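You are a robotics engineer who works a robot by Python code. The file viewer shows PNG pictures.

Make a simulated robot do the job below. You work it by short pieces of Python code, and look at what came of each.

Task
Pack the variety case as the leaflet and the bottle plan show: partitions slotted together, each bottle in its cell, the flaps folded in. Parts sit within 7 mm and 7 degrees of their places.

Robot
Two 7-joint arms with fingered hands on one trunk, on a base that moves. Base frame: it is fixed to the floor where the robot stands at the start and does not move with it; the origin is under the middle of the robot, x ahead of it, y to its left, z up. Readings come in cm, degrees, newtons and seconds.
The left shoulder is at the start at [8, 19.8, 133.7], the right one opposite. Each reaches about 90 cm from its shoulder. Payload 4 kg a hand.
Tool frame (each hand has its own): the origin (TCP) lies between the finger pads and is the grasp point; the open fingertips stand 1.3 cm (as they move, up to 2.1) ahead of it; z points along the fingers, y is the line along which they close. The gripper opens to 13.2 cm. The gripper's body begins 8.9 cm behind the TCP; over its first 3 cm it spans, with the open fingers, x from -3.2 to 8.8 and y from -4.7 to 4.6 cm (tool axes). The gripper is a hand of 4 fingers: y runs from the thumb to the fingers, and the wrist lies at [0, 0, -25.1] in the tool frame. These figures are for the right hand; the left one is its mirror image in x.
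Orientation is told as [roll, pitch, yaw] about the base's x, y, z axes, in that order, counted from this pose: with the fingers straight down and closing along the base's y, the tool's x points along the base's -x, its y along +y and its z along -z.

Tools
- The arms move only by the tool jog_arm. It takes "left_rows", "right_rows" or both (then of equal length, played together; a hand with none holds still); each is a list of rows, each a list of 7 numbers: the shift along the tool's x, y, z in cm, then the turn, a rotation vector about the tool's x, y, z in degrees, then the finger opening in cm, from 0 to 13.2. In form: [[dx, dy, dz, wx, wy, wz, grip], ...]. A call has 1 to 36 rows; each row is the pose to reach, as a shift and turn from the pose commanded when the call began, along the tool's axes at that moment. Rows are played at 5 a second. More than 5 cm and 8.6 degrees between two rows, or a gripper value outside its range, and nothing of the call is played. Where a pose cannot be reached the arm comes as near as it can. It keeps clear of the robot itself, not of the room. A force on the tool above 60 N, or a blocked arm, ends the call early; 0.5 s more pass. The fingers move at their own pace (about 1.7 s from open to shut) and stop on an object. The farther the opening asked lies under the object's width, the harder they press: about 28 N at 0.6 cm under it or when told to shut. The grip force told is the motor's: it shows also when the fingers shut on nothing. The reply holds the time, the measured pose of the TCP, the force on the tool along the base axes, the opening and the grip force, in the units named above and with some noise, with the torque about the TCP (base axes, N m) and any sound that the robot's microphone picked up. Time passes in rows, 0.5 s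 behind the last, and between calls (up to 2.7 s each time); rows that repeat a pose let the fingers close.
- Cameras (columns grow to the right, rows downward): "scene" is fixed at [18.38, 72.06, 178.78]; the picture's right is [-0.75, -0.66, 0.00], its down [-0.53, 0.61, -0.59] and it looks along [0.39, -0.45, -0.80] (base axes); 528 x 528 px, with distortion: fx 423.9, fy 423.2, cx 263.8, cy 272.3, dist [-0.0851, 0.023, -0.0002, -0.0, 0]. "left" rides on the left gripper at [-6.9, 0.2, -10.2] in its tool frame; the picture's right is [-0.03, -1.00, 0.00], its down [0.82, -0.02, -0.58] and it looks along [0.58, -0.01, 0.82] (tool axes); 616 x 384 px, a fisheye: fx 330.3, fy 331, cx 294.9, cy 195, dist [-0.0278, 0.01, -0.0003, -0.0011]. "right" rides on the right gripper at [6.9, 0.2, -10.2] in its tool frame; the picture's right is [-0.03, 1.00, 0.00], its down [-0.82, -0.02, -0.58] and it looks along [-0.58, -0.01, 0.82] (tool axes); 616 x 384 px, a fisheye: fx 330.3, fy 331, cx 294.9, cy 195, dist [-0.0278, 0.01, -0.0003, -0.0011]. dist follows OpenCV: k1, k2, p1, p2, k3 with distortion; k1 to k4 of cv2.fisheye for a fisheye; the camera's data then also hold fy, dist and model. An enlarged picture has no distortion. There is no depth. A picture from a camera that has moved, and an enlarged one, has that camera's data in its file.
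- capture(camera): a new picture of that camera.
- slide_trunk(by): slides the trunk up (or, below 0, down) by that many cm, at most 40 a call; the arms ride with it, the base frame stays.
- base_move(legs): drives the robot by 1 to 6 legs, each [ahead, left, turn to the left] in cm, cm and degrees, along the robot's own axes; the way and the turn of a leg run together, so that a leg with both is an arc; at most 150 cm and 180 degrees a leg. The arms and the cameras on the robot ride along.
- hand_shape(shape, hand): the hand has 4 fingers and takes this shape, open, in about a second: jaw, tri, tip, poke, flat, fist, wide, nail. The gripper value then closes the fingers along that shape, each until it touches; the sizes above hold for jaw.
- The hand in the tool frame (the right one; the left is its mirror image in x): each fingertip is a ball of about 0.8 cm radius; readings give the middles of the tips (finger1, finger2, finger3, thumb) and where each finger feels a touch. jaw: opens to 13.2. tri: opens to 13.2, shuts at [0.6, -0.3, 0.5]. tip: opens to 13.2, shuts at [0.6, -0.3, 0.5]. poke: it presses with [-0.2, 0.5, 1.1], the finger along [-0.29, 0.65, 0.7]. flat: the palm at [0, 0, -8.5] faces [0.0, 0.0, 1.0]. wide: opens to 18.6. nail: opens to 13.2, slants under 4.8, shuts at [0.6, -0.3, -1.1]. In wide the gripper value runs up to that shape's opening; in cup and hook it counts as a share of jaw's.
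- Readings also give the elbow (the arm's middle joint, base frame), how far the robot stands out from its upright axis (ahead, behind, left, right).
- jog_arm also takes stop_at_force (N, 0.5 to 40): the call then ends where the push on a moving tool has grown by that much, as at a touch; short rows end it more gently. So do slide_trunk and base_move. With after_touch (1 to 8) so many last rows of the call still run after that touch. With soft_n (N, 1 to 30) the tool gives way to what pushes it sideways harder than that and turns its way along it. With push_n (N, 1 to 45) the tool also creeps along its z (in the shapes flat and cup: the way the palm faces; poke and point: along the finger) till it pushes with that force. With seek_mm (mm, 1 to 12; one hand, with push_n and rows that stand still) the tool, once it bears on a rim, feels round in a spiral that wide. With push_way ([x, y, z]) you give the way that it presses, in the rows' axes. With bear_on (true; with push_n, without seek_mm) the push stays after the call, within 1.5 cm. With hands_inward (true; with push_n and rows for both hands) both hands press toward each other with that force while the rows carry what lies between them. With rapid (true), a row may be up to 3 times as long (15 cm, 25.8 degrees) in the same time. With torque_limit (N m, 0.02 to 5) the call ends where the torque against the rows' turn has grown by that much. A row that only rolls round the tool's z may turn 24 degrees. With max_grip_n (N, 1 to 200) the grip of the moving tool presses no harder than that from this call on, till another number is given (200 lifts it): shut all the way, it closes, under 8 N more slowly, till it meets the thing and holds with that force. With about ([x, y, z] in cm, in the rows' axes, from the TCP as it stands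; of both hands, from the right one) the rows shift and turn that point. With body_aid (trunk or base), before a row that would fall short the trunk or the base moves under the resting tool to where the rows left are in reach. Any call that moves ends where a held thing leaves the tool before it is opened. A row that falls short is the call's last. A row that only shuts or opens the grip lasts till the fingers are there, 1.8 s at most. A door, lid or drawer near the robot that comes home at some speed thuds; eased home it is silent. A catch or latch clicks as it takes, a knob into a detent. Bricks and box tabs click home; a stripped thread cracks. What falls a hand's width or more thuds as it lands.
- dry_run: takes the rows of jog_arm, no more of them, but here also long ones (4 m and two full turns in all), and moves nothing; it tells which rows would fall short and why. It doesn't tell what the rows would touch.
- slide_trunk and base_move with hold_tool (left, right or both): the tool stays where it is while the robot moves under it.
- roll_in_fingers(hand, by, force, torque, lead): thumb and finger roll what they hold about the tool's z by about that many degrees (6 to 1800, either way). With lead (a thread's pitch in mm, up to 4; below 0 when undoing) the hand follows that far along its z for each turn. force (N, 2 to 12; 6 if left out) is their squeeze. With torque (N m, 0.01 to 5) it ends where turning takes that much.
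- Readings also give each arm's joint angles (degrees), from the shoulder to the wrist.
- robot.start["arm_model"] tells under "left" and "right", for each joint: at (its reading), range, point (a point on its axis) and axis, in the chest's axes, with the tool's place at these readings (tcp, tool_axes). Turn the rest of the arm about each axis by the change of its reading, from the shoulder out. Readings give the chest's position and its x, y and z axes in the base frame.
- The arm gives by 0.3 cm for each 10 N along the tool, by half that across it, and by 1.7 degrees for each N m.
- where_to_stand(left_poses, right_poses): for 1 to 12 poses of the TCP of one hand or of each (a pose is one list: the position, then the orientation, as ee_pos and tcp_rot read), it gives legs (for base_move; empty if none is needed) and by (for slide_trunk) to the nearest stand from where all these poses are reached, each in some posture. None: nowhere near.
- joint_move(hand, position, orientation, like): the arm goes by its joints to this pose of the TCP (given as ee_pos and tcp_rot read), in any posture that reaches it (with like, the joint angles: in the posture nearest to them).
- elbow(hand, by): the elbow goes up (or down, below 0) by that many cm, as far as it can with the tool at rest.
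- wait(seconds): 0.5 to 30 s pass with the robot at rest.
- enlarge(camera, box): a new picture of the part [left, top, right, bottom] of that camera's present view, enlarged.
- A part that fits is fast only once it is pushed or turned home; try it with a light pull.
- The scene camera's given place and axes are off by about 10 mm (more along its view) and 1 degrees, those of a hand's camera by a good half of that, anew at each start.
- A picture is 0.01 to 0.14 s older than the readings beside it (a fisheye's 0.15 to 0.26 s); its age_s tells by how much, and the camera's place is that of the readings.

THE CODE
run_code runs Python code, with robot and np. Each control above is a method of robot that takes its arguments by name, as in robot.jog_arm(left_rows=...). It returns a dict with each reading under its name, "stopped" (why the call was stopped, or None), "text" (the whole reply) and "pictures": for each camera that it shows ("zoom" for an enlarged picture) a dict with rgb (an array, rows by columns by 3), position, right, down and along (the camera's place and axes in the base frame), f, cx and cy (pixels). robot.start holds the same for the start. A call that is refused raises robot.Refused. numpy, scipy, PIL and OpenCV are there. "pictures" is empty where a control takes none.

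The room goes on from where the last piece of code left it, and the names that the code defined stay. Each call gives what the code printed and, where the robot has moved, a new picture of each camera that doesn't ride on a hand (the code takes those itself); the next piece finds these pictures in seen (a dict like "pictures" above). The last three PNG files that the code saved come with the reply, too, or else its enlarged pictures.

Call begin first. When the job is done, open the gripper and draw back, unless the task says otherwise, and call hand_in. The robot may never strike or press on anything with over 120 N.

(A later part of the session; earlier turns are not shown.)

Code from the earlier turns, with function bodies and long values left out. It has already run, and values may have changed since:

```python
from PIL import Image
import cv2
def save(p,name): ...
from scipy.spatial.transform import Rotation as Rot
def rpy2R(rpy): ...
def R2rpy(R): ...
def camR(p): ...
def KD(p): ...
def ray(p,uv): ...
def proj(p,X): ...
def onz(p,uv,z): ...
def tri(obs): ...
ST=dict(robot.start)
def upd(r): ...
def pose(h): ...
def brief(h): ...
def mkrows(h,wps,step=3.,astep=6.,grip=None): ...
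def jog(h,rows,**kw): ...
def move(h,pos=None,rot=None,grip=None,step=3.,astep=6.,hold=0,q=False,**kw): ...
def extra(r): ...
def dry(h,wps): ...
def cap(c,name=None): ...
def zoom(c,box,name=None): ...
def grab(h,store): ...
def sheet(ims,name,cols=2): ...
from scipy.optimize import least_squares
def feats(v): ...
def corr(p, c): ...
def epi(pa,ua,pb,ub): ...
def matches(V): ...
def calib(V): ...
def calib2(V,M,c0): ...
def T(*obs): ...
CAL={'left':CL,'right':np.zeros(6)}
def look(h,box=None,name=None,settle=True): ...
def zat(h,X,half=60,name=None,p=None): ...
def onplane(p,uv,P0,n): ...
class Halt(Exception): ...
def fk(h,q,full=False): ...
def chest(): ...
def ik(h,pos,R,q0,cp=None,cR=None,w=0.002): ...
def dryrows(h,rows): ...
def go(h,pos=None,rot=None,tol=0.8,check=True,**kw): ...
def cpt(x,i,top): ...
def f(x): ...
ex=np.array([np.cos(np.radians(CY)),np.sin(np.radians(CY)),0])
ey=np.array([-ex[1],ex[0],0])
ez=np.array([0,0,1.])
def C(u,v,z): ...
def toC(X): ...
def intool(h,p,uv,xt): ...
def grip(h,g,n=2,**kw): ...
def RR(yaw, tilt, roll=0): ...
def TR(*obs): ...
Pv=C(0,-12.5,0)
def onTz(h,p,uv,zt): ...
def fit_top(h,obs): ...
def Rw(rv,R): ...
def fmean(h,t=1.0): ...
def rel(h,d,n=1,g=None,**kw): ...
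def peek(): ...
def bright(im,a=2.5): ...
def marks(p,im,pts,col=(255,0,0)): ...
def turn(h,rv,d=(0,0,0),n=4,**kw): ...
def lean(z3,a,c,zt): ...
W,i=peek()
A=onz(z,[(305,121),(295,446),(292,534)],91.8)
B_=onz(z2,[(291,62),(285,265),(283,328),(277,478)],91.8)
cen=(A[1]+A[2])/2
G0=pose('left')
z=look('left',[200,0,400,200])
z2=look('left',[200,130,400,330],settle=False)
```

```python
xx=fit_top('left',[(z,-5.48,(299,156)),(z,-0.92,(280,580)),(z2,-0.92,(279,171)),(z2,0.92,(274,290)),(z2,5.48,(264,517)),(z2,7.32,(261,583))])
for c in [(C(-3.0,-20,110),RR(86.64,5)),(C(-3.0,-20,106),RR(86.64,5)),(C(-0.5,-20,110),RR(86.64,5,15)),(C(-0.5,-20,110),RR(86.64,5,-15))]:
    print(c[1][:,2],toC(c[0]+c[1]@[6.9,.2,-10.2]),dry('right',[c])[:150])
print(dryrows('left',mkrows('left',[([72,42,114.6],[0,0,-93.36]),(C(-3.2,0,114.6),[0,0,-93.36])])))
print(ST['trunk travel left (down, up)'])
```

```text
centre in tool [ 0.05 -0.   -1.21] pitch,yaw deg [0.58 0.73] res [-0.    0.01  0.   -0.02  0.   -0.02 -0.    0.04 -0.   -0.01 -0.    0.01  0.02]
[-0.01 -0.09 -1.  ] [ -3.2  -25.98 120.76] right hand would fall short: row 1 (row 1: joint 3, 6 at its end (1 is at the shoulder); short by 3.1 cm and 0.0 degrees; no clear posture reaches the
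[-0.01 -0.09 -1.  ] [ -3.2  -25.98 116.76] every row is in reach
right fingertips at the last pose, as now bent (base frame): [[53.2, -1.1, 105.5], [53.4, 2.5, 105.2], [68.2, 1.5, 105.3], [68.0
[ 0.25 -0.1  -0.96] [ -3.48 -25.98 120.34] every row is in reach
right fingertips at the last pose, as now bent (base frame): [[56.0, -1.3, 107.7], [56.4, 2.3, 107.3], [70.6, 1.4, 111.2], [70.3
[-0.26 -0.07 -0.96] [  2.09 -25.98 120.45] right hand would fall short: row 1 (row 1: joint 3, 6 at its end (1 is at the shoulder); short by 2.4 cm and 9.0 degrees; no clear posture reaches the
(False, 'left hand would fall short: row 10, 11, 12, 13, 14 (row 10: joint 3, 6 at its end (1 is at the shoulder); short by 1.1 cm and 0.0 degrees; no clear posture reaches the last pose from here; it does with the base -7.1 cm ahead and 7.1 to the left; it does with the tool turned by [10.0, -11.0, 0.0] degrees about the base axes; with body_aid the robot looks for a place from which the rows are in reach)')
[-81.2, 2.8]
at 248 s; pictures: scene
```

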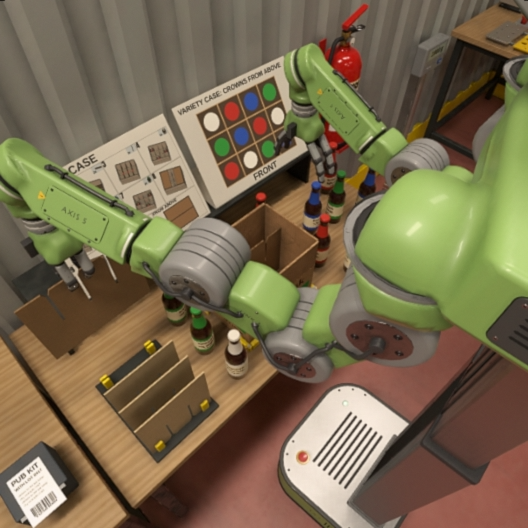

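```python
r=upd(robot.slide_trunk(by=2.4)); r=upd(robot.base_move(legs=[[-5,0,0]])); print(extra(r),ST['robot x, y, heading'],ST['chest position']); brief('left');brief('right')
print(dryrows('left',mkrows('left',[([68,42,114.6],[0,0,-93.36]),(C(-3.2,0,114.6),[0,0,-93.36]),(C(-3.2,0,114.6),[0,0,-83.36]),(C(-3.2,0,90),[0,0,-93.36])])))
for c in [(C(-3.0,-20,110),RR(86.64,5)),(C(-3.0,-20,109),RR(86.64,5))]:
    print(dry('right',[c])[:150])
```

```text
stops so far: 2 [10.58, 23.91, -0.1] [10.28, 23.88, 142.44]
left pos [ 69.4   59.7  117.28] rot [  0.1   0.  -93. ] F [ 0.   0.1 -0.1] M [0.   0.03 0.02] w 0.12 g 10.3 J [18, 30, 77, 2, 53, -139, 32] stop None t 250.3
right pos [ 61.3    0.21 112.83] rot [-0.4  4.7 86.9] F [-0.5 -0.3  0.7] M [-0.01 -0.01  0.02] w 13.16 g 0.1 J [2, -11, 95, 31, 109, 154, -67] stop None t 250.3
(True, 'every row is in reach')
every row is in reach
right fingertips at the last pose, as now bent (base frame): [[53.7, -1.2, 109.4], [53.9, 2.4, 109.0], [68.7, 1.5, 109.0], [68.5
every row is in reach
right fingertips at the last pose, as now bent (base frame): [[53.7, -1.2, 108.4], [53.9, 2.4, 108.0], [68.7, 1.5, 107.9], [68.5
at 250 s; pictures: scene
```

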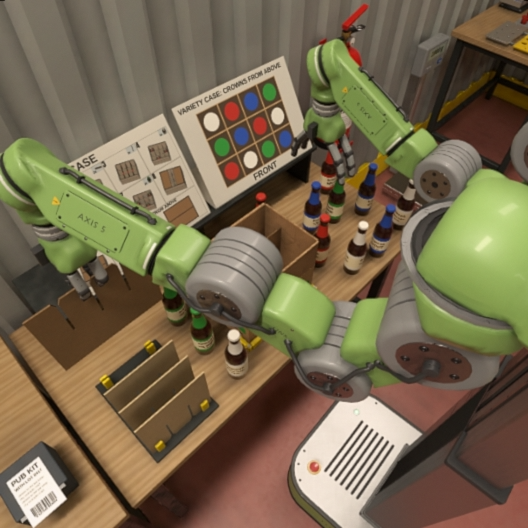

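```python
go('right',C(-3.0,-32,109),RR(86.64,-25))
RQ=rpy2R([0,0,-93.36])
go('left',[68,42,115],RQ,step=2.5)
go('left',C(-3.2,0,114.8),RQ,step=2.5)
upd(robot.wait(seconds=1))
W2=zat('right',C(-3.2,-12.5,97),40); W3=zat('right',C(-3.2,-12.5,112),40); sheet([bright(W2['rgb']),W3['rgb']],'a.png')
```

```text
right pos [ 60.56 -11.65 108.66] rot [  0.4 -24.7  86.6] F [-0.2 -0.9 -0.4] M [ 0.04 -0.01  0.03] w 13.16 g 0.0 J [32, 4, 79, 22, 136, 156, -88] stop None t 252.4
left pos [ 67.82  42.01 114.75] rot [ -0.2   0.  -93.1] F [-0.5  0.2 -0.4] M [ 0.03 -0.03  0.04] w 0.12 g 10.1 J [-1, 14, 91, 8, 60, -147, 58] stop None t 255.2
left pos [ 61.58  20.43 114.83] rot [  0.2   0.2 -93.4] F [-0.3  0.4  0.1] M [ 0.    0.05 -0.01] w 0.12 g 9.8 J [-28, 12, 95, 4, 57, -144, 82] stop None t 257.4
at 258 s; pictures: scene, a.png
```

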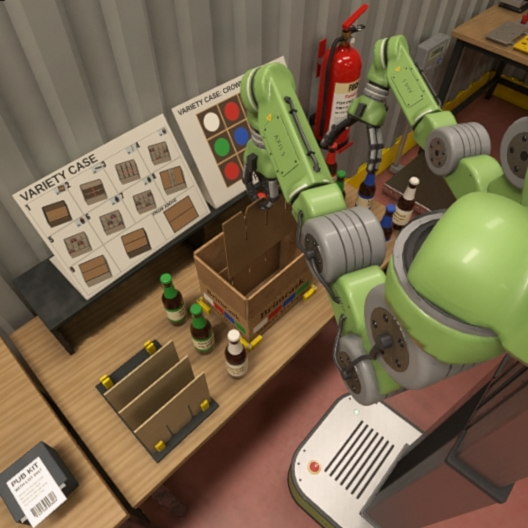

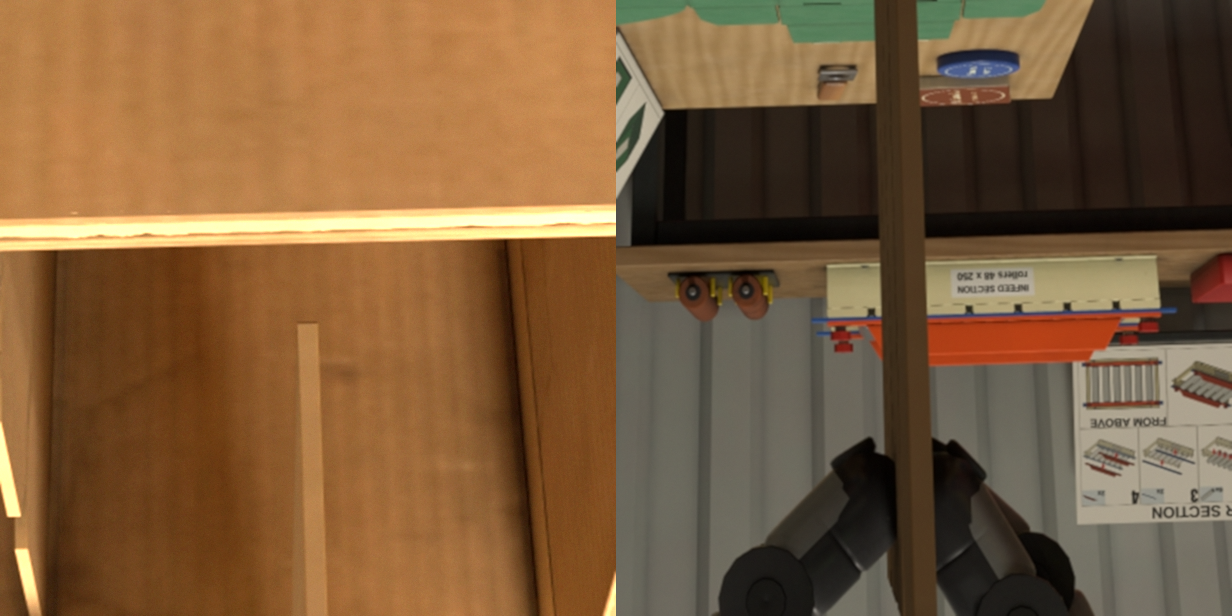

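```python
print('bottom',toC(onplane(W2,(308,323),Pv,ey)),'up',toC(onplane(W3,[(291,5),(309,600)],Pv,ey)))
RQ=rpy2R([0,0,-92.7])
go('left',C(-3.2,0.0,114.6),Rw(ez*10,RQ))
go('left',C(-3.2,0.0,110.5),Rw(ez*10,RQ),step=0.6,stop_at_force=2.5)
go('left',C(-3.2,0.0,96),Rw(ez*10,RQ),step=1.0,stop_at_force=3)
go('left',C(-3.2,0.0,94),RQ,astep=1.2,stop_at_force=3)
go('left',C(-3.2,0.0,91.0),RQ,step=0.6,stop_at_force=3)
fmean('left',1.5)
go('right',C(-2.95,-20,109),RR(86.64,5))
upd(robot.wait(seconds=0.5))
UL=-3.2
def both():
    z3=corr(zoom('left',[270,0,330,60]),CAL['left']); W,i=peek(); sheet([bright(z3['rgb'],3),i],'a.png'); return z3,W
z3,W=both(); print(toC(W['position']))
```

```text
bottom [ -3.16 -12.5   97.16] up [[ -3.1  -12.5  108.35]
 [ -3.06 -12.5  115.56]]
left pos [ 61.61  20.47 114.62] rot [  0.1   0.3 -82.3] F [ 0.   0.  -0.4] M [ 0.01 -0.02 -0.01] w 0.12 g 10.2 J [-28, 13, 96, 1, 55, -142, 91] stop None t 259.1
left pos [ 61.54  20.6  110.51] rot [  0.2  -0.2 -82.9] F [0.4 0.2 0.4] M [-0.03 -0.01  0.  ] w 0.12 g 10.0 J [-28, 7, 93, 7, 51, -136, 86] stop None t 261.1
left pos [61.61 20.26 96.02] rot [  0.1  -0.2 -82.9] F [-0.3  0.1 -0.9] M [-0.01 -0.02 -0.01] w 0.12 g 10.6 J [-28, 2, 75, 16, 37, -113, 73] stop None t 267.3
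left pos [61.62 20.43 94.05] rot [ -0.3   0.1 -92.4] F [-0.2  0.2 -0.3] M [ 0.01  0.02 -0.01] w 0.1 g 9.8 J [-28, 3, 71, 17, 36, -111, 62] stop None t 269.6
left pos [61.45 20.34 91.1 ] rot [  0.   -0.1 -93. ] F [-0.7  0.3 -0.9] M [ 0.04  0.02 -0.02] w 0.1 g 9.7 J [-28, 3, 66, 18, 34, -106, 59] stop None t 271.2
mean F(case axes) [-0.04  0.7  -0.2 ] M [ 0.06 -0.03 -0.01] tcp [-3.36 -0.09 91.09] [  0.   0. -93.]
right pos [ 60.62   0.38 109.34] rot [-0.1  5.3 86.3] F [ 0.3 -0.5 -0.6] M [-0.02  0.    0.04] w 13.16 g 0.1 J [2, -16, 97, 34, 111, 152, -64] stop None t 274.1
[ -3.21 -25.67 119.2 ]
at 275 s; pictures: scene, a.png
```

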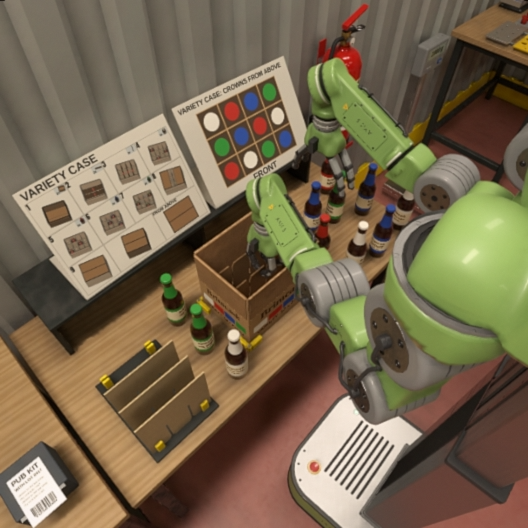

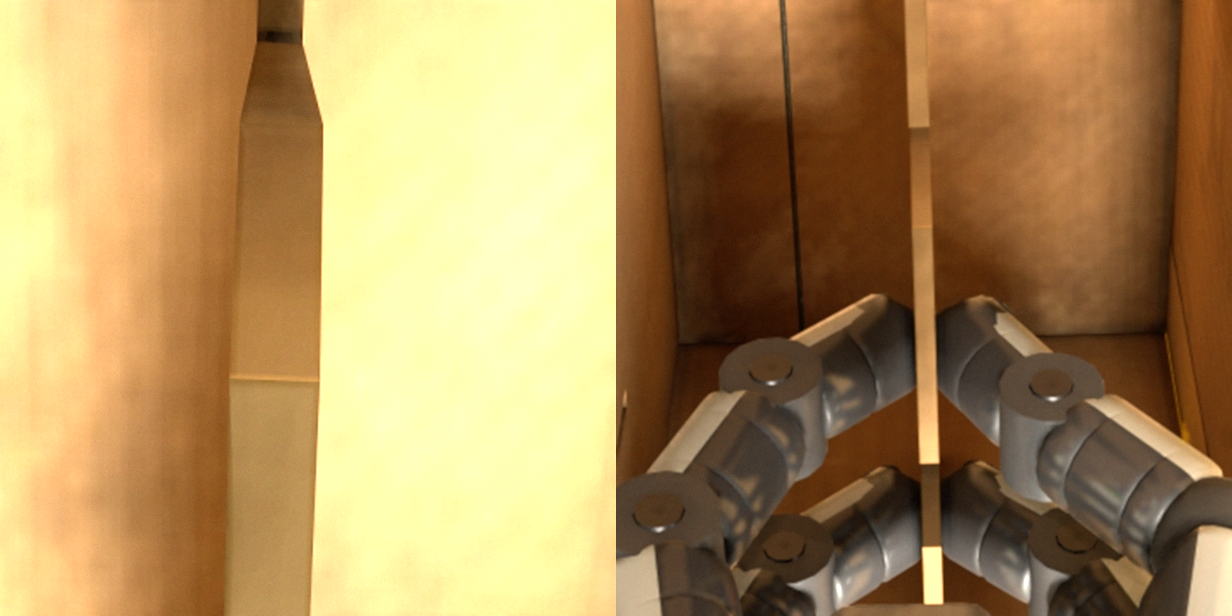

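```python
lean(z3,[(256,41),(302,43)],[(229,376),(320,380)],92.3)
print('R',toC(onz(W,[(301,10),(317,600)],92.3)),'seam',toC(onz(W,[(167,5),(185,320)],72.6)),'wall',toC(onz(W,[(566,5),(550,330)],72.6)))
rel('left',[0.1,0,-0.55],4)
for gN in (5,2.5,1.2):
    r=jog('left',[[0,0,0,0,0,0,0]]*3,max_grip_n=gN)
fmean('left',1.5)
z3,W=both()
```

```text
top u -3.32  slot u -3.27  foot u -3.23  lean -0.26
R [[-3.18 -9.21 92.3 ]
 [-3.18  1.94 92.3 ]] seam [[ 0.02  2.6  72.6 ]
 [ 0.04 12.1  72.6 ]] wall [[-9.46  2.89 72.6 ]
 [-9.38 12.74 72.6 ]]
mean F(case axes) [-0.09 -0.11  2.5 ] M [-0.03  0.01  0.03] tcp [-3.08 -0.1  90.4 ] [  0.   -0.1 -93. ]
at 280 s; pictures: scene, a.png
```

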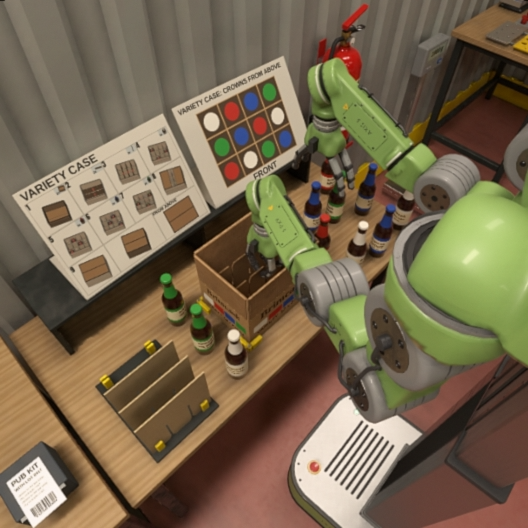

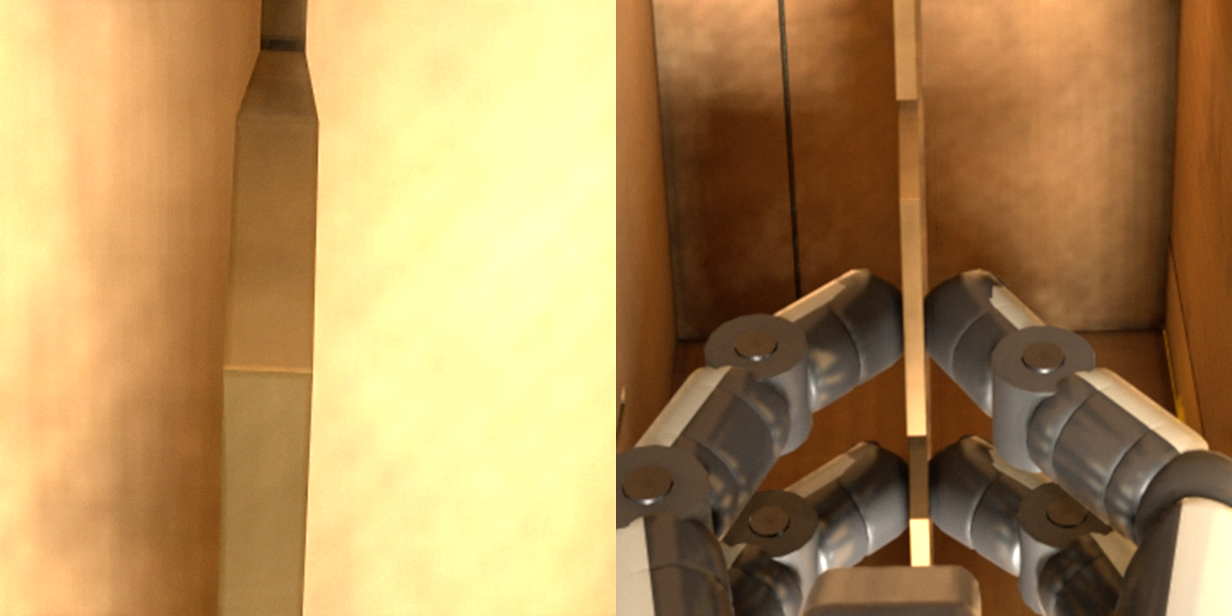

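```python
lean(z3,[(260,49),(305,51)],[(223,368),(313,373)],91.5)
print('R top',toC(onz(W,[(290,95),(304,560)],91.4)),'foot face',toC(onz(W,[(304,5),(309,200),(313,330)],72.6)),'seam',toC(onz(W,[(165,5),(182,290)],72.6)))
```

```text
top u -3.11  slot u -3.11  foot u -3.12  lean 0.04
R top [[-3.   -7.23 91.4 ]
 [-3.    1.95 91.4 ]] foot face [[-3.24  2.7  72.6 ]
 [-3.25  8.4  72.6 ]
 [-3.26 12.55 72.6 ]] seam [[ 0.05  2.6  72.6 ]
 [ 0.06 11.13 72.6 ]]
at 280 s; pictures: none, as the robot has not moved
```

```python
r=jog('left',[[0,0,0,0,0,0,float(g)] for g in np.arange(0.05,1.01,0.04)]); brief('left'); print(extra(r))
upd(robot.wait(seconds=7))
z3,W=both()
```

```text
left pos [61.69 20.32 90.33] rot [  0.   -0.1 -93. ] F [-0.3  0.9  0.8] M [-0.02  0.02 -0.04] w 0.88 g 0.2 J [-28, 4, 65, 18, 33, -104, 58] stop None t 284.9
left joints allow a turn about the tool's z of: [240.0, -110.0]
stops so far: 2
at 292 s; pictures: scene, a.png
```

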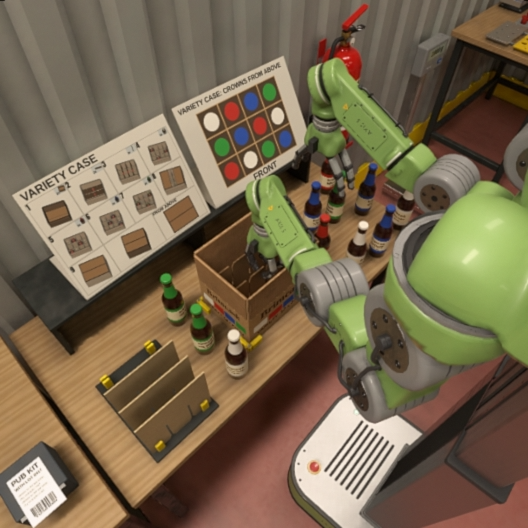

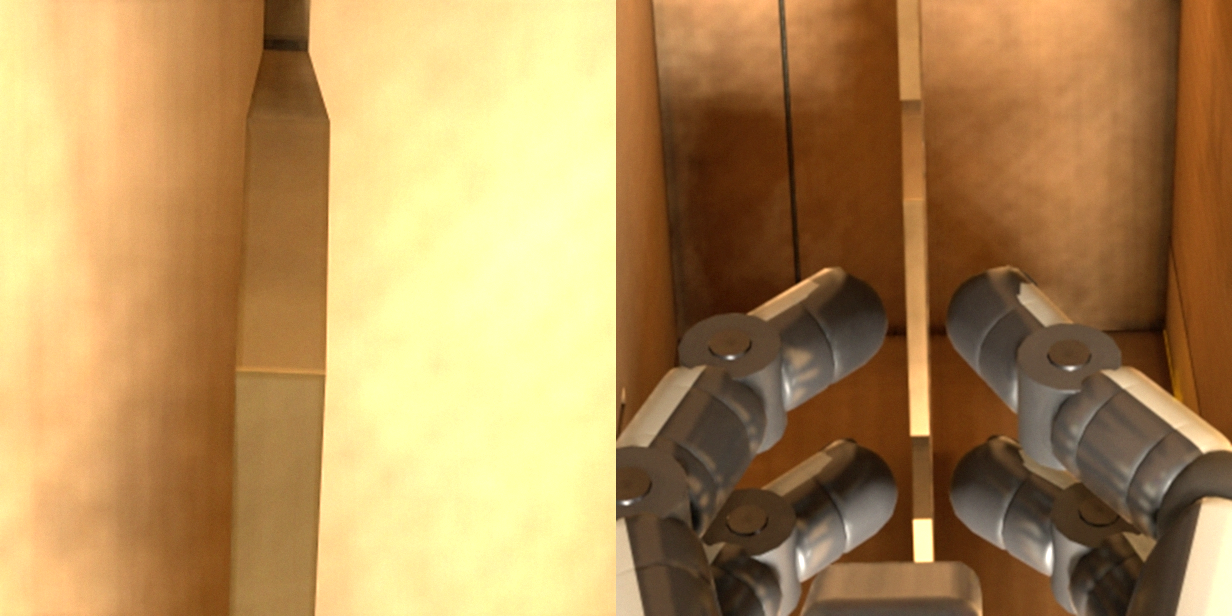

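```python
r=jog('left',[[0,0,0,0,0,0,1.5]]*2)
rel('left',[0,0,4],12); rel('left',[0,0,10],6); brief('left')
go('right',C(-3.0,-32,109),RR(86.64,-25))
go('left',C(0,3,108),RR(-93.36,-25),grip=9)
upd(robot.wait(seconds=0.6))
Z=zat('left',C(0,0,91),130,'a.png'); print(toC(Z['position']))
```

```text
left pos [ 61.6   20.37 104.26] rot [  0.   -0.1 -93. ] F [-0.1 -0.2  0.1] M [-0.01  0.01  0.02] w 1.46 g 0.1 J [-28, 3, 87, 11, 44, -126, 70] stop None t 297.8
right pos [ 60.02 -11.49 108.78] rot [  0.2 -25.4  86.7] F [0.1 0.4 0.7] M [ 0.02 -0.01 -0.01] w 13.16 g 0.0 J [33, 3, 86, 17, 136, 158, -90] stop None t 299.5
left pos [ 64.89  23.45 108.04] rot [  0.  -25.3 -93.3] F [ 0.3 -0.6  0.6] M [0. 0. 0.] w 8.82 g 0.1 J [-11, 1, 90, 12, 67, -122, 55] stop None t 301.0
[ -0.11   1.37 119.61]
at 302 s; pictures: scene, a.png
```

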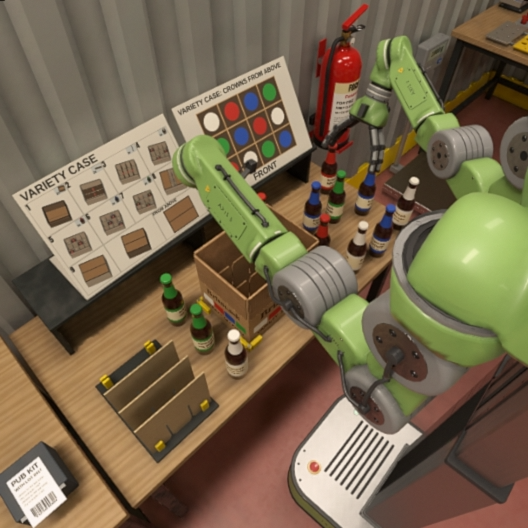

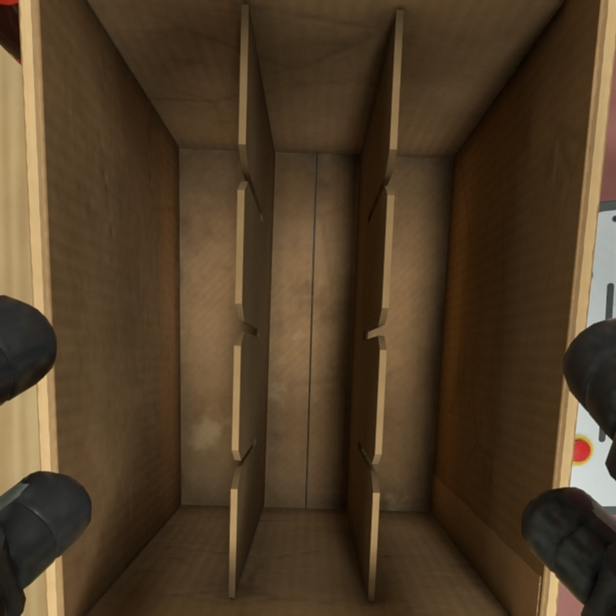

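```python
Z1=zat('left',C(0,0,89),50,'a.png')
print(toC(onz(Z,[(245,5),(400,10),(232,597),(372,600)],91.3)))
print('floor',toC(onz(Z,[(180,149),(452,156),(182,506),(431,512),(318,155),(306,507)],72.6)))
```

```text
[[  2.98 -12.41  91.3 ]
 [ -3.22 -12.44  91.3 ]
 [  3.28  12.52  91.3 ]
 [ -3.28  12.47  91.3 ]]
floor [[  9.38 -12.46  72.6 ]
 [ -9.37 -12.64  72.6 ]
 [  9.37  12.73  72.6 ]
 [ -9.53  12.62  72.6 ]
 [ -0.12 -12.4   72.6 ]
 [ -0.02  12.52  72.6 ]]
at 302 s; pictures: a.png
```

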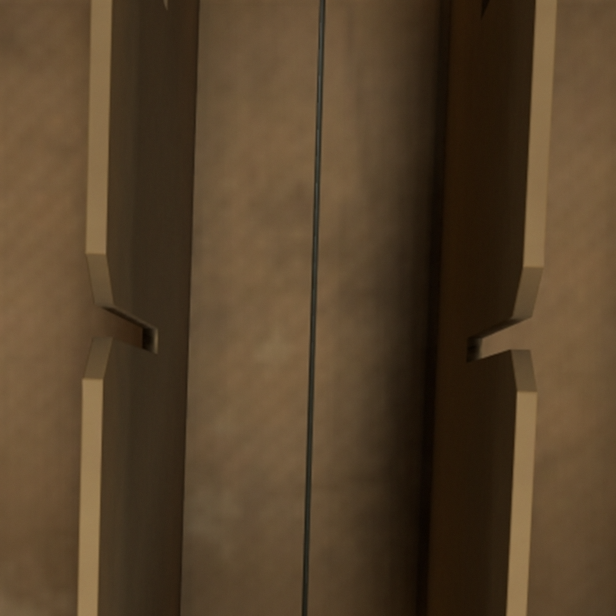

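```python
print(toC(onz(Z1,[(96,254),(93,379),(533,267),(526,391)],91.3)),toC(onz(Z1,[(150,340),(474,348)],82)),toC(onz(Z1,[(322,5),(305,610)],72.6)))
go('left',[66,42,107],[0,0,-93.3],grip=2.2)
go('left',[63.85,60.45,102],[0,0,-93.3])
go('left',[63.85,60.45,95],[0,0,-93.3])
z=look('left',[200,0,400,200]); z2=look('left',[200,150,400,350],settle=False); sheet([z['rgb'],z2['rgb']],'a.png')
```

```text
[[ 3.12 -0.83 91.3 ]
 [ 3.15  0.96 91.3 ]
 [-3.23 -0.85 91.3 ]
 [-3.22  0.93 91.3 ]] [[ 3.12  0.04 82.  ]
 [-3.18 -0.01 82.  ]] [[-0.01 -8.15 72.6 ]
 [-0.03  6.16 72.6 ]]
left pos [ 66.01  42.04 107.17] rot [ -0.3   0.2 -93.3] F [0.5 1.1 0. ] M [ 0.   -0.01 -0.02] w 2.06 g 0.0 J [-2, 0, 92, 13, 49, -133, 48] stop None t 303.3
left pos [ 63.77  60.56 101.85] rot [  0.5   0.  -93.3] F [0.  0.  0.8] M [-0.03  0.   -0.01] w 2.06 g 0.1 J [21, 0, 81, 20, 44, -126, 20] stop None t 305.3
left pos [64.1  60.37 95.22] rot [  0.    0.2 -93.2] F [0.  0.6 1. ] M [ 0.   -0.01  0.  ] w 2.06 g 0.0 J [20, 1, 71, 22, 38, -115, 14] stop None t 307.1
at 308 s; pictures: scene, a.png
```

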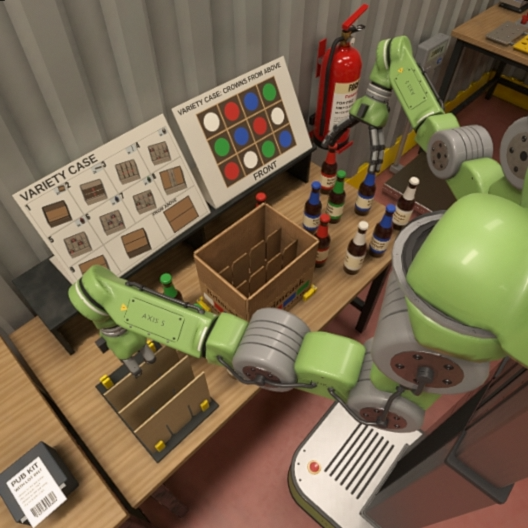

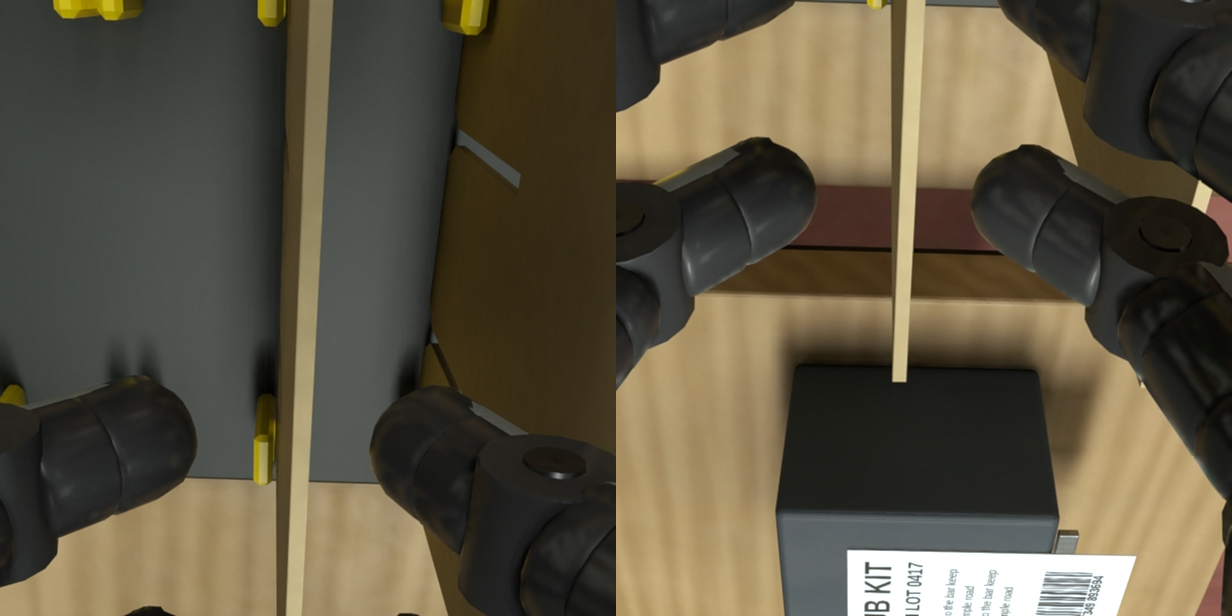

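```python
A=onz(z,[(320,5),(295,610)],91.85); B_=onz(z2,[(299,5),(283,381)],91.85); print(A,B_,pose('left')[0])
d=(B_[1]-A[0]); d/=np.linalg.norm(d); cen=B_[1]-d*9.3; print(cen,np.degrees(np.arctan2(-d[0],d[1])))
go('left',[cen[0]-0.0,cen[1],90.9],[0,0,-93.3],step=1.5,stop_at_force=6)
r=grip('left',0,3,max_grip_n=12)
G0=pose('left')
go('left',G0[0]+[0,0,5],step=1,stop_at_force=8)
go('left',[65,60,114.8],[0,0,-93.3],step=2.5)
z=look('left',[200,0,400,200]); z2=look('left',[200,184,400,384],settle=False); sheet([z['rgb'],z2['rgb']],'a.png')
print(dryrows('left',mkrows('left',[([68,42,115],[0,0,-140]),(C(0,0,115),[0,0,-183.36]),(C(0,0,90),[0,0,-183.36])],4,8)))
```

```text
[[63.32 53.76 91.85]
 [63.83 63.01 91.85]] [[63.71 60.33 91.85]
 [64.23 69.5  91.85]] [64.09 60.35 95.23]
[63.69 60.21 91.85] -3.3081187533309855
left pos [63.66 60.09 90.67] rot [ -0.1   0.2 -93.3] F [0.2 1.4 0.8] M [ 0.03 -0.01 -0.04] w 2.06 g 0.2 J [20, 2, 65, 23, 34, -108, 11] stop None t 309.7
left pos [63.64 60.07 90.67] rot [  0.    0.2 -93.3] F [0.7 0.1 0. ] M [-0.03 -0.01  0.02] w 0.0 g 12.2 J [20, 2, 65, 23, 34, -108, 11] stop None t 311.3
left joints allow a turn about the tool's z of: [190.0, -160.0]
stops so far: 2
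['left_fingertips: [[-1.83, 0.81, 0.46], [1.78, 0.81, 0.5], [1.87, -0.61, 0.58], [-1.8, -0.51, 0.54]]', 'left_touch: [[-1.83, 0.15, 0.49], [1.82, 0.22, 0.52], [1.77, -0.12, 0.51], [-1.76, -0.08, 0.42]]']
left pos [63.61 60.22 95.77] rot [  0.    0.2 -93.2] F [ 1.1 -0.8  0. ] M [0.   0.02 0.  ] w 0.0 g 12.3 J [21, 0, 73, 22, 39, -116, 15] stop None t 313.8
left pos [ 65.09  60.03 114.83] rot [ -0.3   0.  -93.2] F [-0.1 -0.4 -0.2] M [0.02 0.01 0.05] w 0.0 g 12.0 J [20, 15, 93, 1, 56, -143, 33] stop None t 315.8
(True, 'every row is in reach')
at 316 s; pictures: scene, a.png
```

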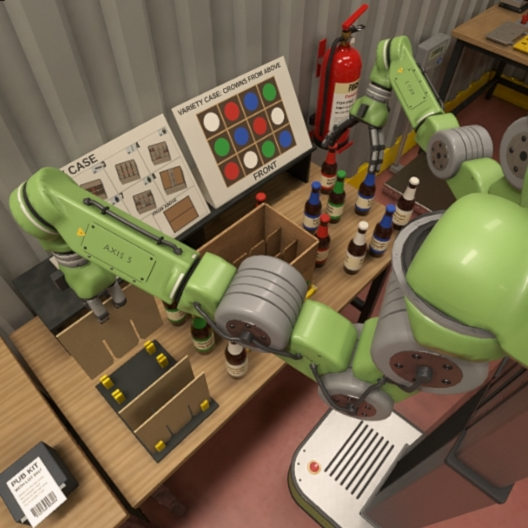

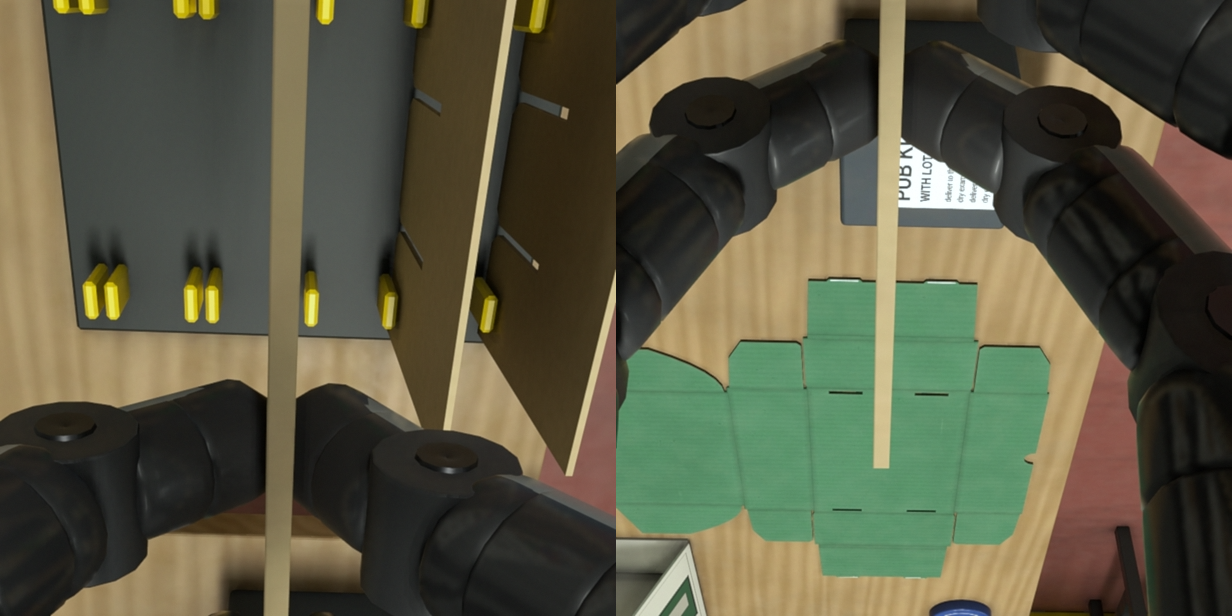

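```python
RS=rpy2R([0,0,-183.36])
go('left',[68,42,115],[0,0,-140],step=2.5,astep=5)
go('left',C(0,0,114.8),RS,step=2.5,astep=5)
go('right',C(0,-25,109),RR(86.64,-25))
upd(robot.wait(seconds=1))
p=cap('right'); W1=zat('right',C(0,0,101),130,'a.png',p=p)
def corners(v,zb,half=16):
    p=cap('right')
    Ws=[zat('right',C(u,v,zz),half,p=p) for u,zz in [(9.3,zb),(-9.3,zb),(9.3,zb+18.6),(-9.3,zb+18.6)]]
    sheet([cv2.resize(bright(w['rgb'],2),(308,308),interpolation=cv2.INTER_AREA) for w in Ws],'b.png'); return Ws
Ws=corners(0,97.3)
```

```text
left pos [ 67.83  42.02 115.15] rot [   0.4   -0.2 -140. ] F [ 0.4  1.2 -0.4] M [ 0.02 -0.02 -0.02] w 0.0 g 12.0 J [-1, 14, 93, 5, 58, -145, 10] stop None t 319.3
left pos [ 64.72  20.22 114.71] rot [ -0.1   0.2 176.2] F [ 1.1 -0.4  0.1] M [-0.02 -0.01  0.  ] w 0.0 g 12.0 J [-27, 21, 83, 8, 57, -144, -10] stop None t 321.7
right pos [ 63.23  -4.57 109.1 ] rot [  0.  -25.1  86.7] F [-0.3  0.5 -0.4] M [0.01 0.01 0.  ] w 13.16 g 0.1 J [24, 2, 81, 27, 138, 157, -78] stop None t 323.5
at 325 s; pictures: scene, a.png, b.png
```

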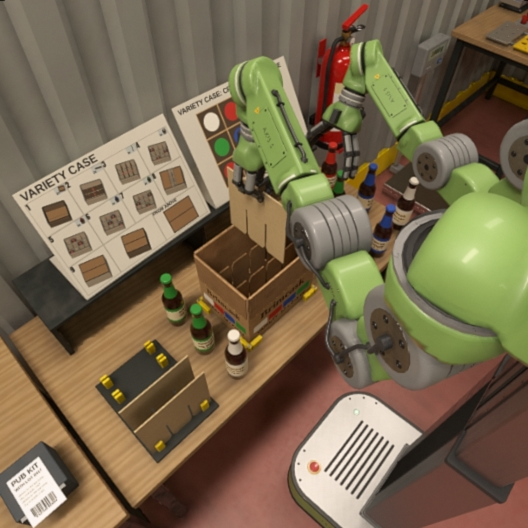

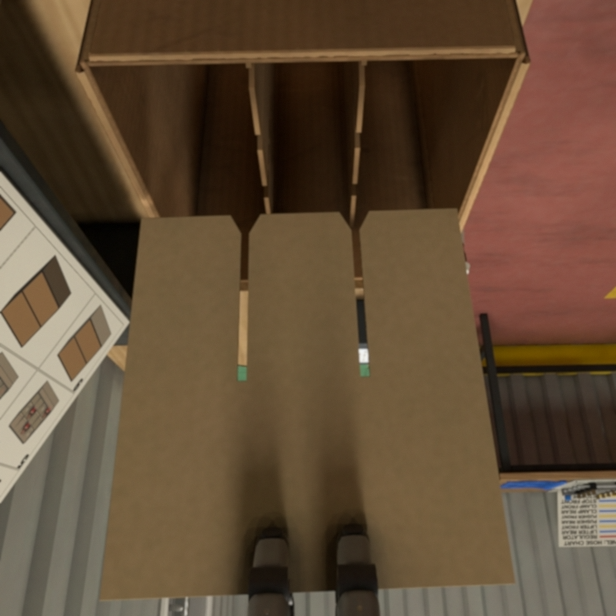

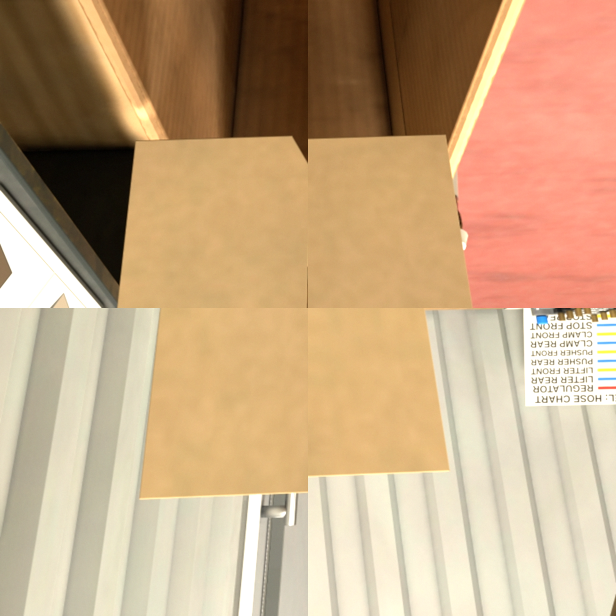

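```python
def fitplate(Ws,px,vtop,yaw0=0,LH=None):
    px=[(2*(a%308)+.5,2*(b%308)+.5) for a,b in px]
    def pts(x):
        R=Rot.from_euler('xyz',x[3:6],degrees=True).as_matrix(); L,H=x[6:8]
        return [C(*(x[:3]+R@np.array(q))) for q in [(L/2,-.15,-H),(-L/2,-.15,-H),(L/2,-.15,0),(-L/2,-.15,0)]]
    def f(x):
        r=[(proj(w,X)-u)/w['f']*40/0.02 for w,X,u in zip(Ws,pts(x),px)]
        return np.concatenate(r+[[(x[1]-vtop)/0.1,(x[5]-yaw0)/0.3]]+([(x[6:8]-LH)/0.03] if LH is not None else []))
    s=least_squares(f,[0,vtop,115,0,0,0,18.6,18.6]); x=s.x; P=toC(pts(x))+[0,.15,0]
    print('top centre',x[:3],'rot about u,v,z',x[3:6],'L,H',x[6:8],'res',abs(s.fun).max().round(1)); print(P); return x
print(toC(pose('left')[0]))
x=fitplate(Ws,[(135.5,141.5),(445,135.5),(140,498),(449,470)],0.2,-0.4)
print('rim',toC(onz(W1,[(89,67),(517,59)],95.71)),'longs',toC(onz(W1,[(252,100),(359,100),(266,200),(353,200)],91.3)))
print('slots',toC(onplane(W1,[(245,232),(355,229),(242,380),(364,376)],C(0,0.05,0),ey)))
```

```text
[ -0.04  -0.04 114.75]
top centre [  0.33   0.2  115.87] rot about u,v,z [-0.87 -0.85 -0.48] L,H [18.74 19.1 ] res 0.3
[[  9.98  -0.17  96.92]
 [ -8.76  -0.01  96.64]
 [  9.7    0.12 116.01]
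 [ -9.04   0.28 115.74]]
rim [[  9.47 -12.51  95.71]
 [ -9.41 -12.42  95.71]] longs [[ 3.24 -4.2  91.3 ]
 [-3.02 -3.98 91.3 ]
 [ 3.38  7.89 91.3 ]
 [-3.11  8.19 91.3 ]]
slots [[  3.86   0.05  97.77]
 [ -2.64   0.05  97.73]
 [  3.7    0.05 106.39]
 [ -2.7    0.05 106.32]]
at 325 s; pictures: none, as the robot has not moved
```

```python
turn('left',ey*0.85+ez*0.45+ex*0.4,-ex*0.27+ey*-0.1); fmean('left',1)
Ws=corners(0,96.8)
```

```text
mean F(case axes) [-1.2  -0.07 -0.7 ] M [0.02 0.02 0.  ] tcp [ -0.25  -0.08 114.64] [ -0.5  -0.8 176.8]
at 327 s; pictures: scene, b.png
```

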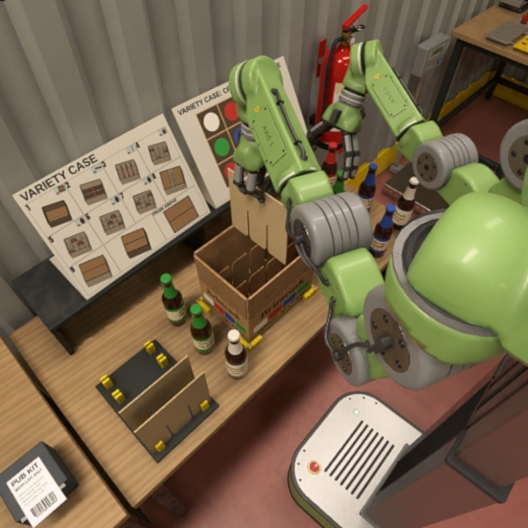

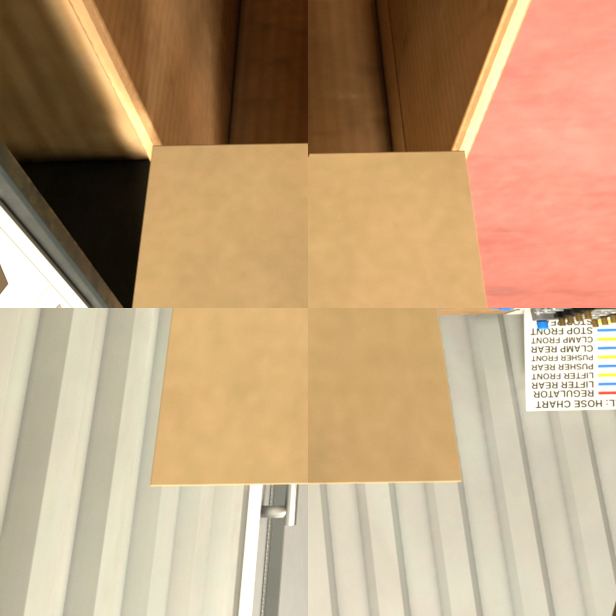

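```python
x=fitplate(Ws,[(153.5,146),(464,151.5),(151,484.5),(461.5,481)],0.1,0)
P0,Rsq=pose('left'); print(toC(P0))
turn('left',ez*10,n=4)
r=rel('left',[0,0,-2.8],8,stop_at_force=2); fmean('left',0.5)
r=turn('left',-ez*10,n=10,stop_at_force=3); fmean('left',1.5)
p=cap('right'); W1=zat('right',C(0,0,94),60,p=p)
z=look('left',[200,0,400,200],settle=False); sheet([bright(W1['rgb'],1.8),bright(z['rgb'],1.5)],'a.png')
```

```text
top centre [  0.11   0.1  115.79] rot about u,v,z [-0.18  0.4   0.09] L,H [18.74 19.16] res 0.6
[[  9.34   0.05  96.56]
 [ -9.4    0.02  96.69]
 [  9.48   0.12 115.72]
 [ -9.26   0.08 115.85]]
[ -0.25  -0.08 114.64]
mean F(case axes) [-0.59 -0.13 -0.5 ] M [-0.    0.02  0.02] tcp [ -0.23  -0.14 111.91] [  -0.2   -0.8 -173.3]
mean F(case axes) [ 0.33 -0.48 -0.8 ] M [-0.    0.02 -0.04] tcp [ -0.2   -0.01 111.93] [ -0.5  -1.  176.9]
at 334 s; pictures: scene, a.png
```

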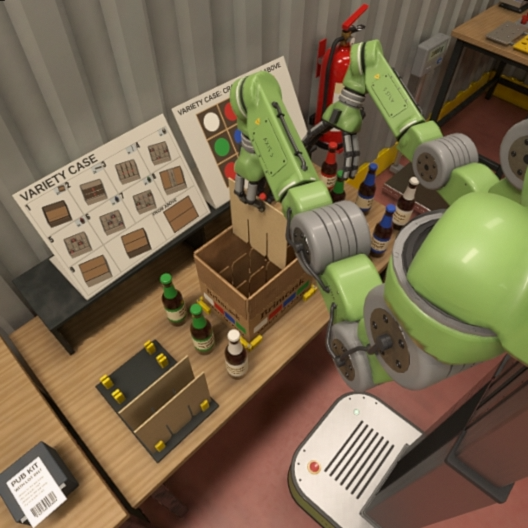

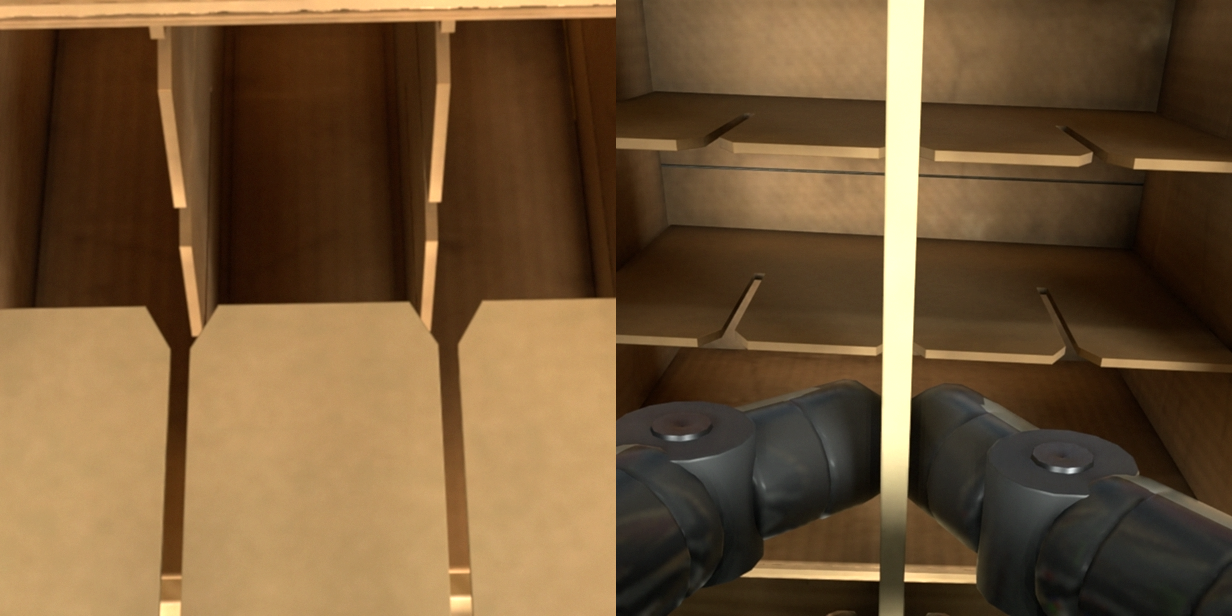

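```python
print('short slots',toC(onplane(W1,[(180,347),(449,343)],C(0,-0.1,0),ey)))
print('longs',toC(onz(W1,[(180,207),(186,247),(435,202),(432,241)],91.4)))
print('L: near',toC(onz(z,[(60,144),(118,146),(319,155),(463,160),(519,163)],91.4)),'far',toC(onz(z,[(81,341),(132,343),(261,350),(309,353),(437,358),(486,361)],91.4)))
print('L: top edge',toC(onz(z,[(290,5),(277,610)],113.05)),'cam',toC(z['position']))
Image.fromarray(cv2.resize(bright(z['rgb'][100:400,200:380],1.5),None,fx=2.5,fy=2.5,interpolation=cv2.INTER_CUBIC)).save('a.png')
```

```text
short slots [[ 3.19 -0.1  94.99]
 [-3.3  -0.1  95.05]]
longs [[ 3.22 -0.83 91.4 ]
 [ 3.23  0.98 91.4 ]
 [-3.12 -0.81 91.4 ]
 [-3.12  0.95 91.4 ]]
L: near [[-3.   -7.16 91.4 ]
 [-3.01 -5.34 91.4 ]
 [-2.99  0.98 91.4 ]
 [-3.01  5.55 91.4 ]
 [-2.99  7.35 91.4 ]] far [[ 3.2  -7.13 91.4 ]
 [ 3.2  -5.33 91.4 ]
 [ 3.29 -0.75 91.4 ]
 [ 3.34  0.97 91.4 ]
 [ 3.35  5.58 91.4 ]
 [ 3.4   7.36 91.4 ]]
L: top edge [[ -6.59  -0.12 113.05]
 [ -0.53  -0.05 113.05]] cam [ -6.5   -0.13 121.59]
at 334 s; pictures: a.png
```

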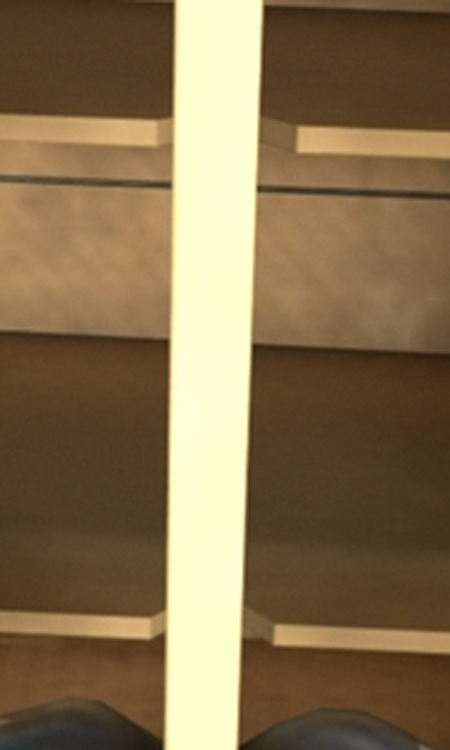

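```python
SZ=zoom('scene',[235,225,295,285]); Image.fromarray(cv2.resize(bright(SZ['rgb'],1.5),None,fx=1.5,fy=1.5,interpolation=cv2.INTER_CUBIC)).save('a.png')
```

```text
at 334 s; pictures: a.png
```

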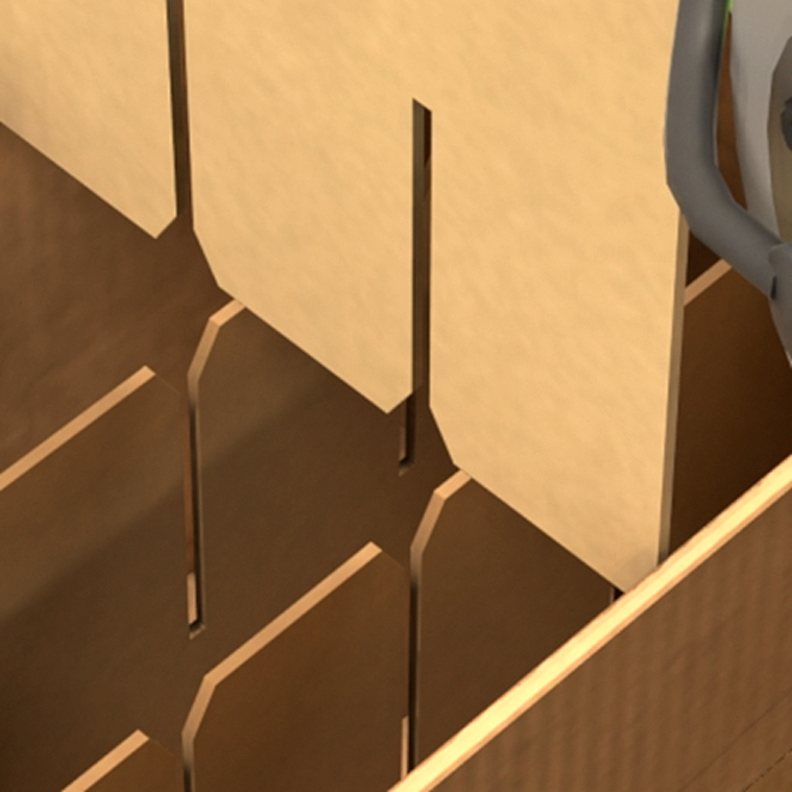

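```python
k=1/1.5
a=toC(onz(SZ,np.array([(150,370),(216,319),(376,546),(441,493)])*k,91.4)); print(a)
for zb in (93.75,93.95):
    b=toC(onz(SZ,np.array([(156,238),(219,287),(388,412),(454,464)])*k,zb))
    print(zb,'far',b[:2].mean(0)-a[:2].mean(0)-[0,.15,0],'near',b[2:].mean(0)-a[2:].mean(0)-[0,.15,0],'pitch',b[:2].mean(0)-b[2:].mean(0),a[:2].mean(0)-a[2:].mean(0))
print(toC(onplane(W1,[(145,307),(218,304),(409,302),(483,300)],C(0,-0.2,0),ey)))
```

```text
[[ 3.68  1.54 91.4 ]
 [ 3.67 -0.32 91.4 ]
 [-2.7   1.54 91.4 ]
 [-2.69 -0.31 91.4 ]]
93.75 far [ 0.02 -0.38  2.35] near [-0.03 -0.45  2.35] pitch [6.42 0.06 0.  ] [ 6.37 -0.01  0.  ]
93.95 far [-0.1  -0.27  2.55] near [-0.14 -0.33  2.55] pitch [6.41 0.06 0.  ] [ 6.37 -0.01  0.  ]
[[ 4.07 -0.2  93.9 ]
 [ 2.28 -0.2  93.86]
 [-2.38 -0.2  93.92]
 [-4.19 -0.2  93.91]]
at 334 s; pictures: none, as the robot has not moved
```

```python
turn('left',ex*0.5-ez*0.55,ex*0.08+ey*0.15-ez*2.0,n=8); fmean('left',1)
def sz(box=[240,235,285,280]):
    S=zoom('scene',box); return S,cv2.resize(bright(S['rgb'],1.5),(616,616),interpolation=cv2.INTER_CUBIC)
SZ,si=sz(); W1=zat('right',C(0,0,92),45); sheet([si,bright(W1['rgb'],1.8)],'a.png')
```

```text
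mean F(case axes) [-0.2  -0.01 -0.3 ] M [-0.02  0.03  0.01] tcp [ -0.15   0.01 109.92] [ -0.8  -0.8 176.5]
at 337 s; pictures: scene, a.png
```

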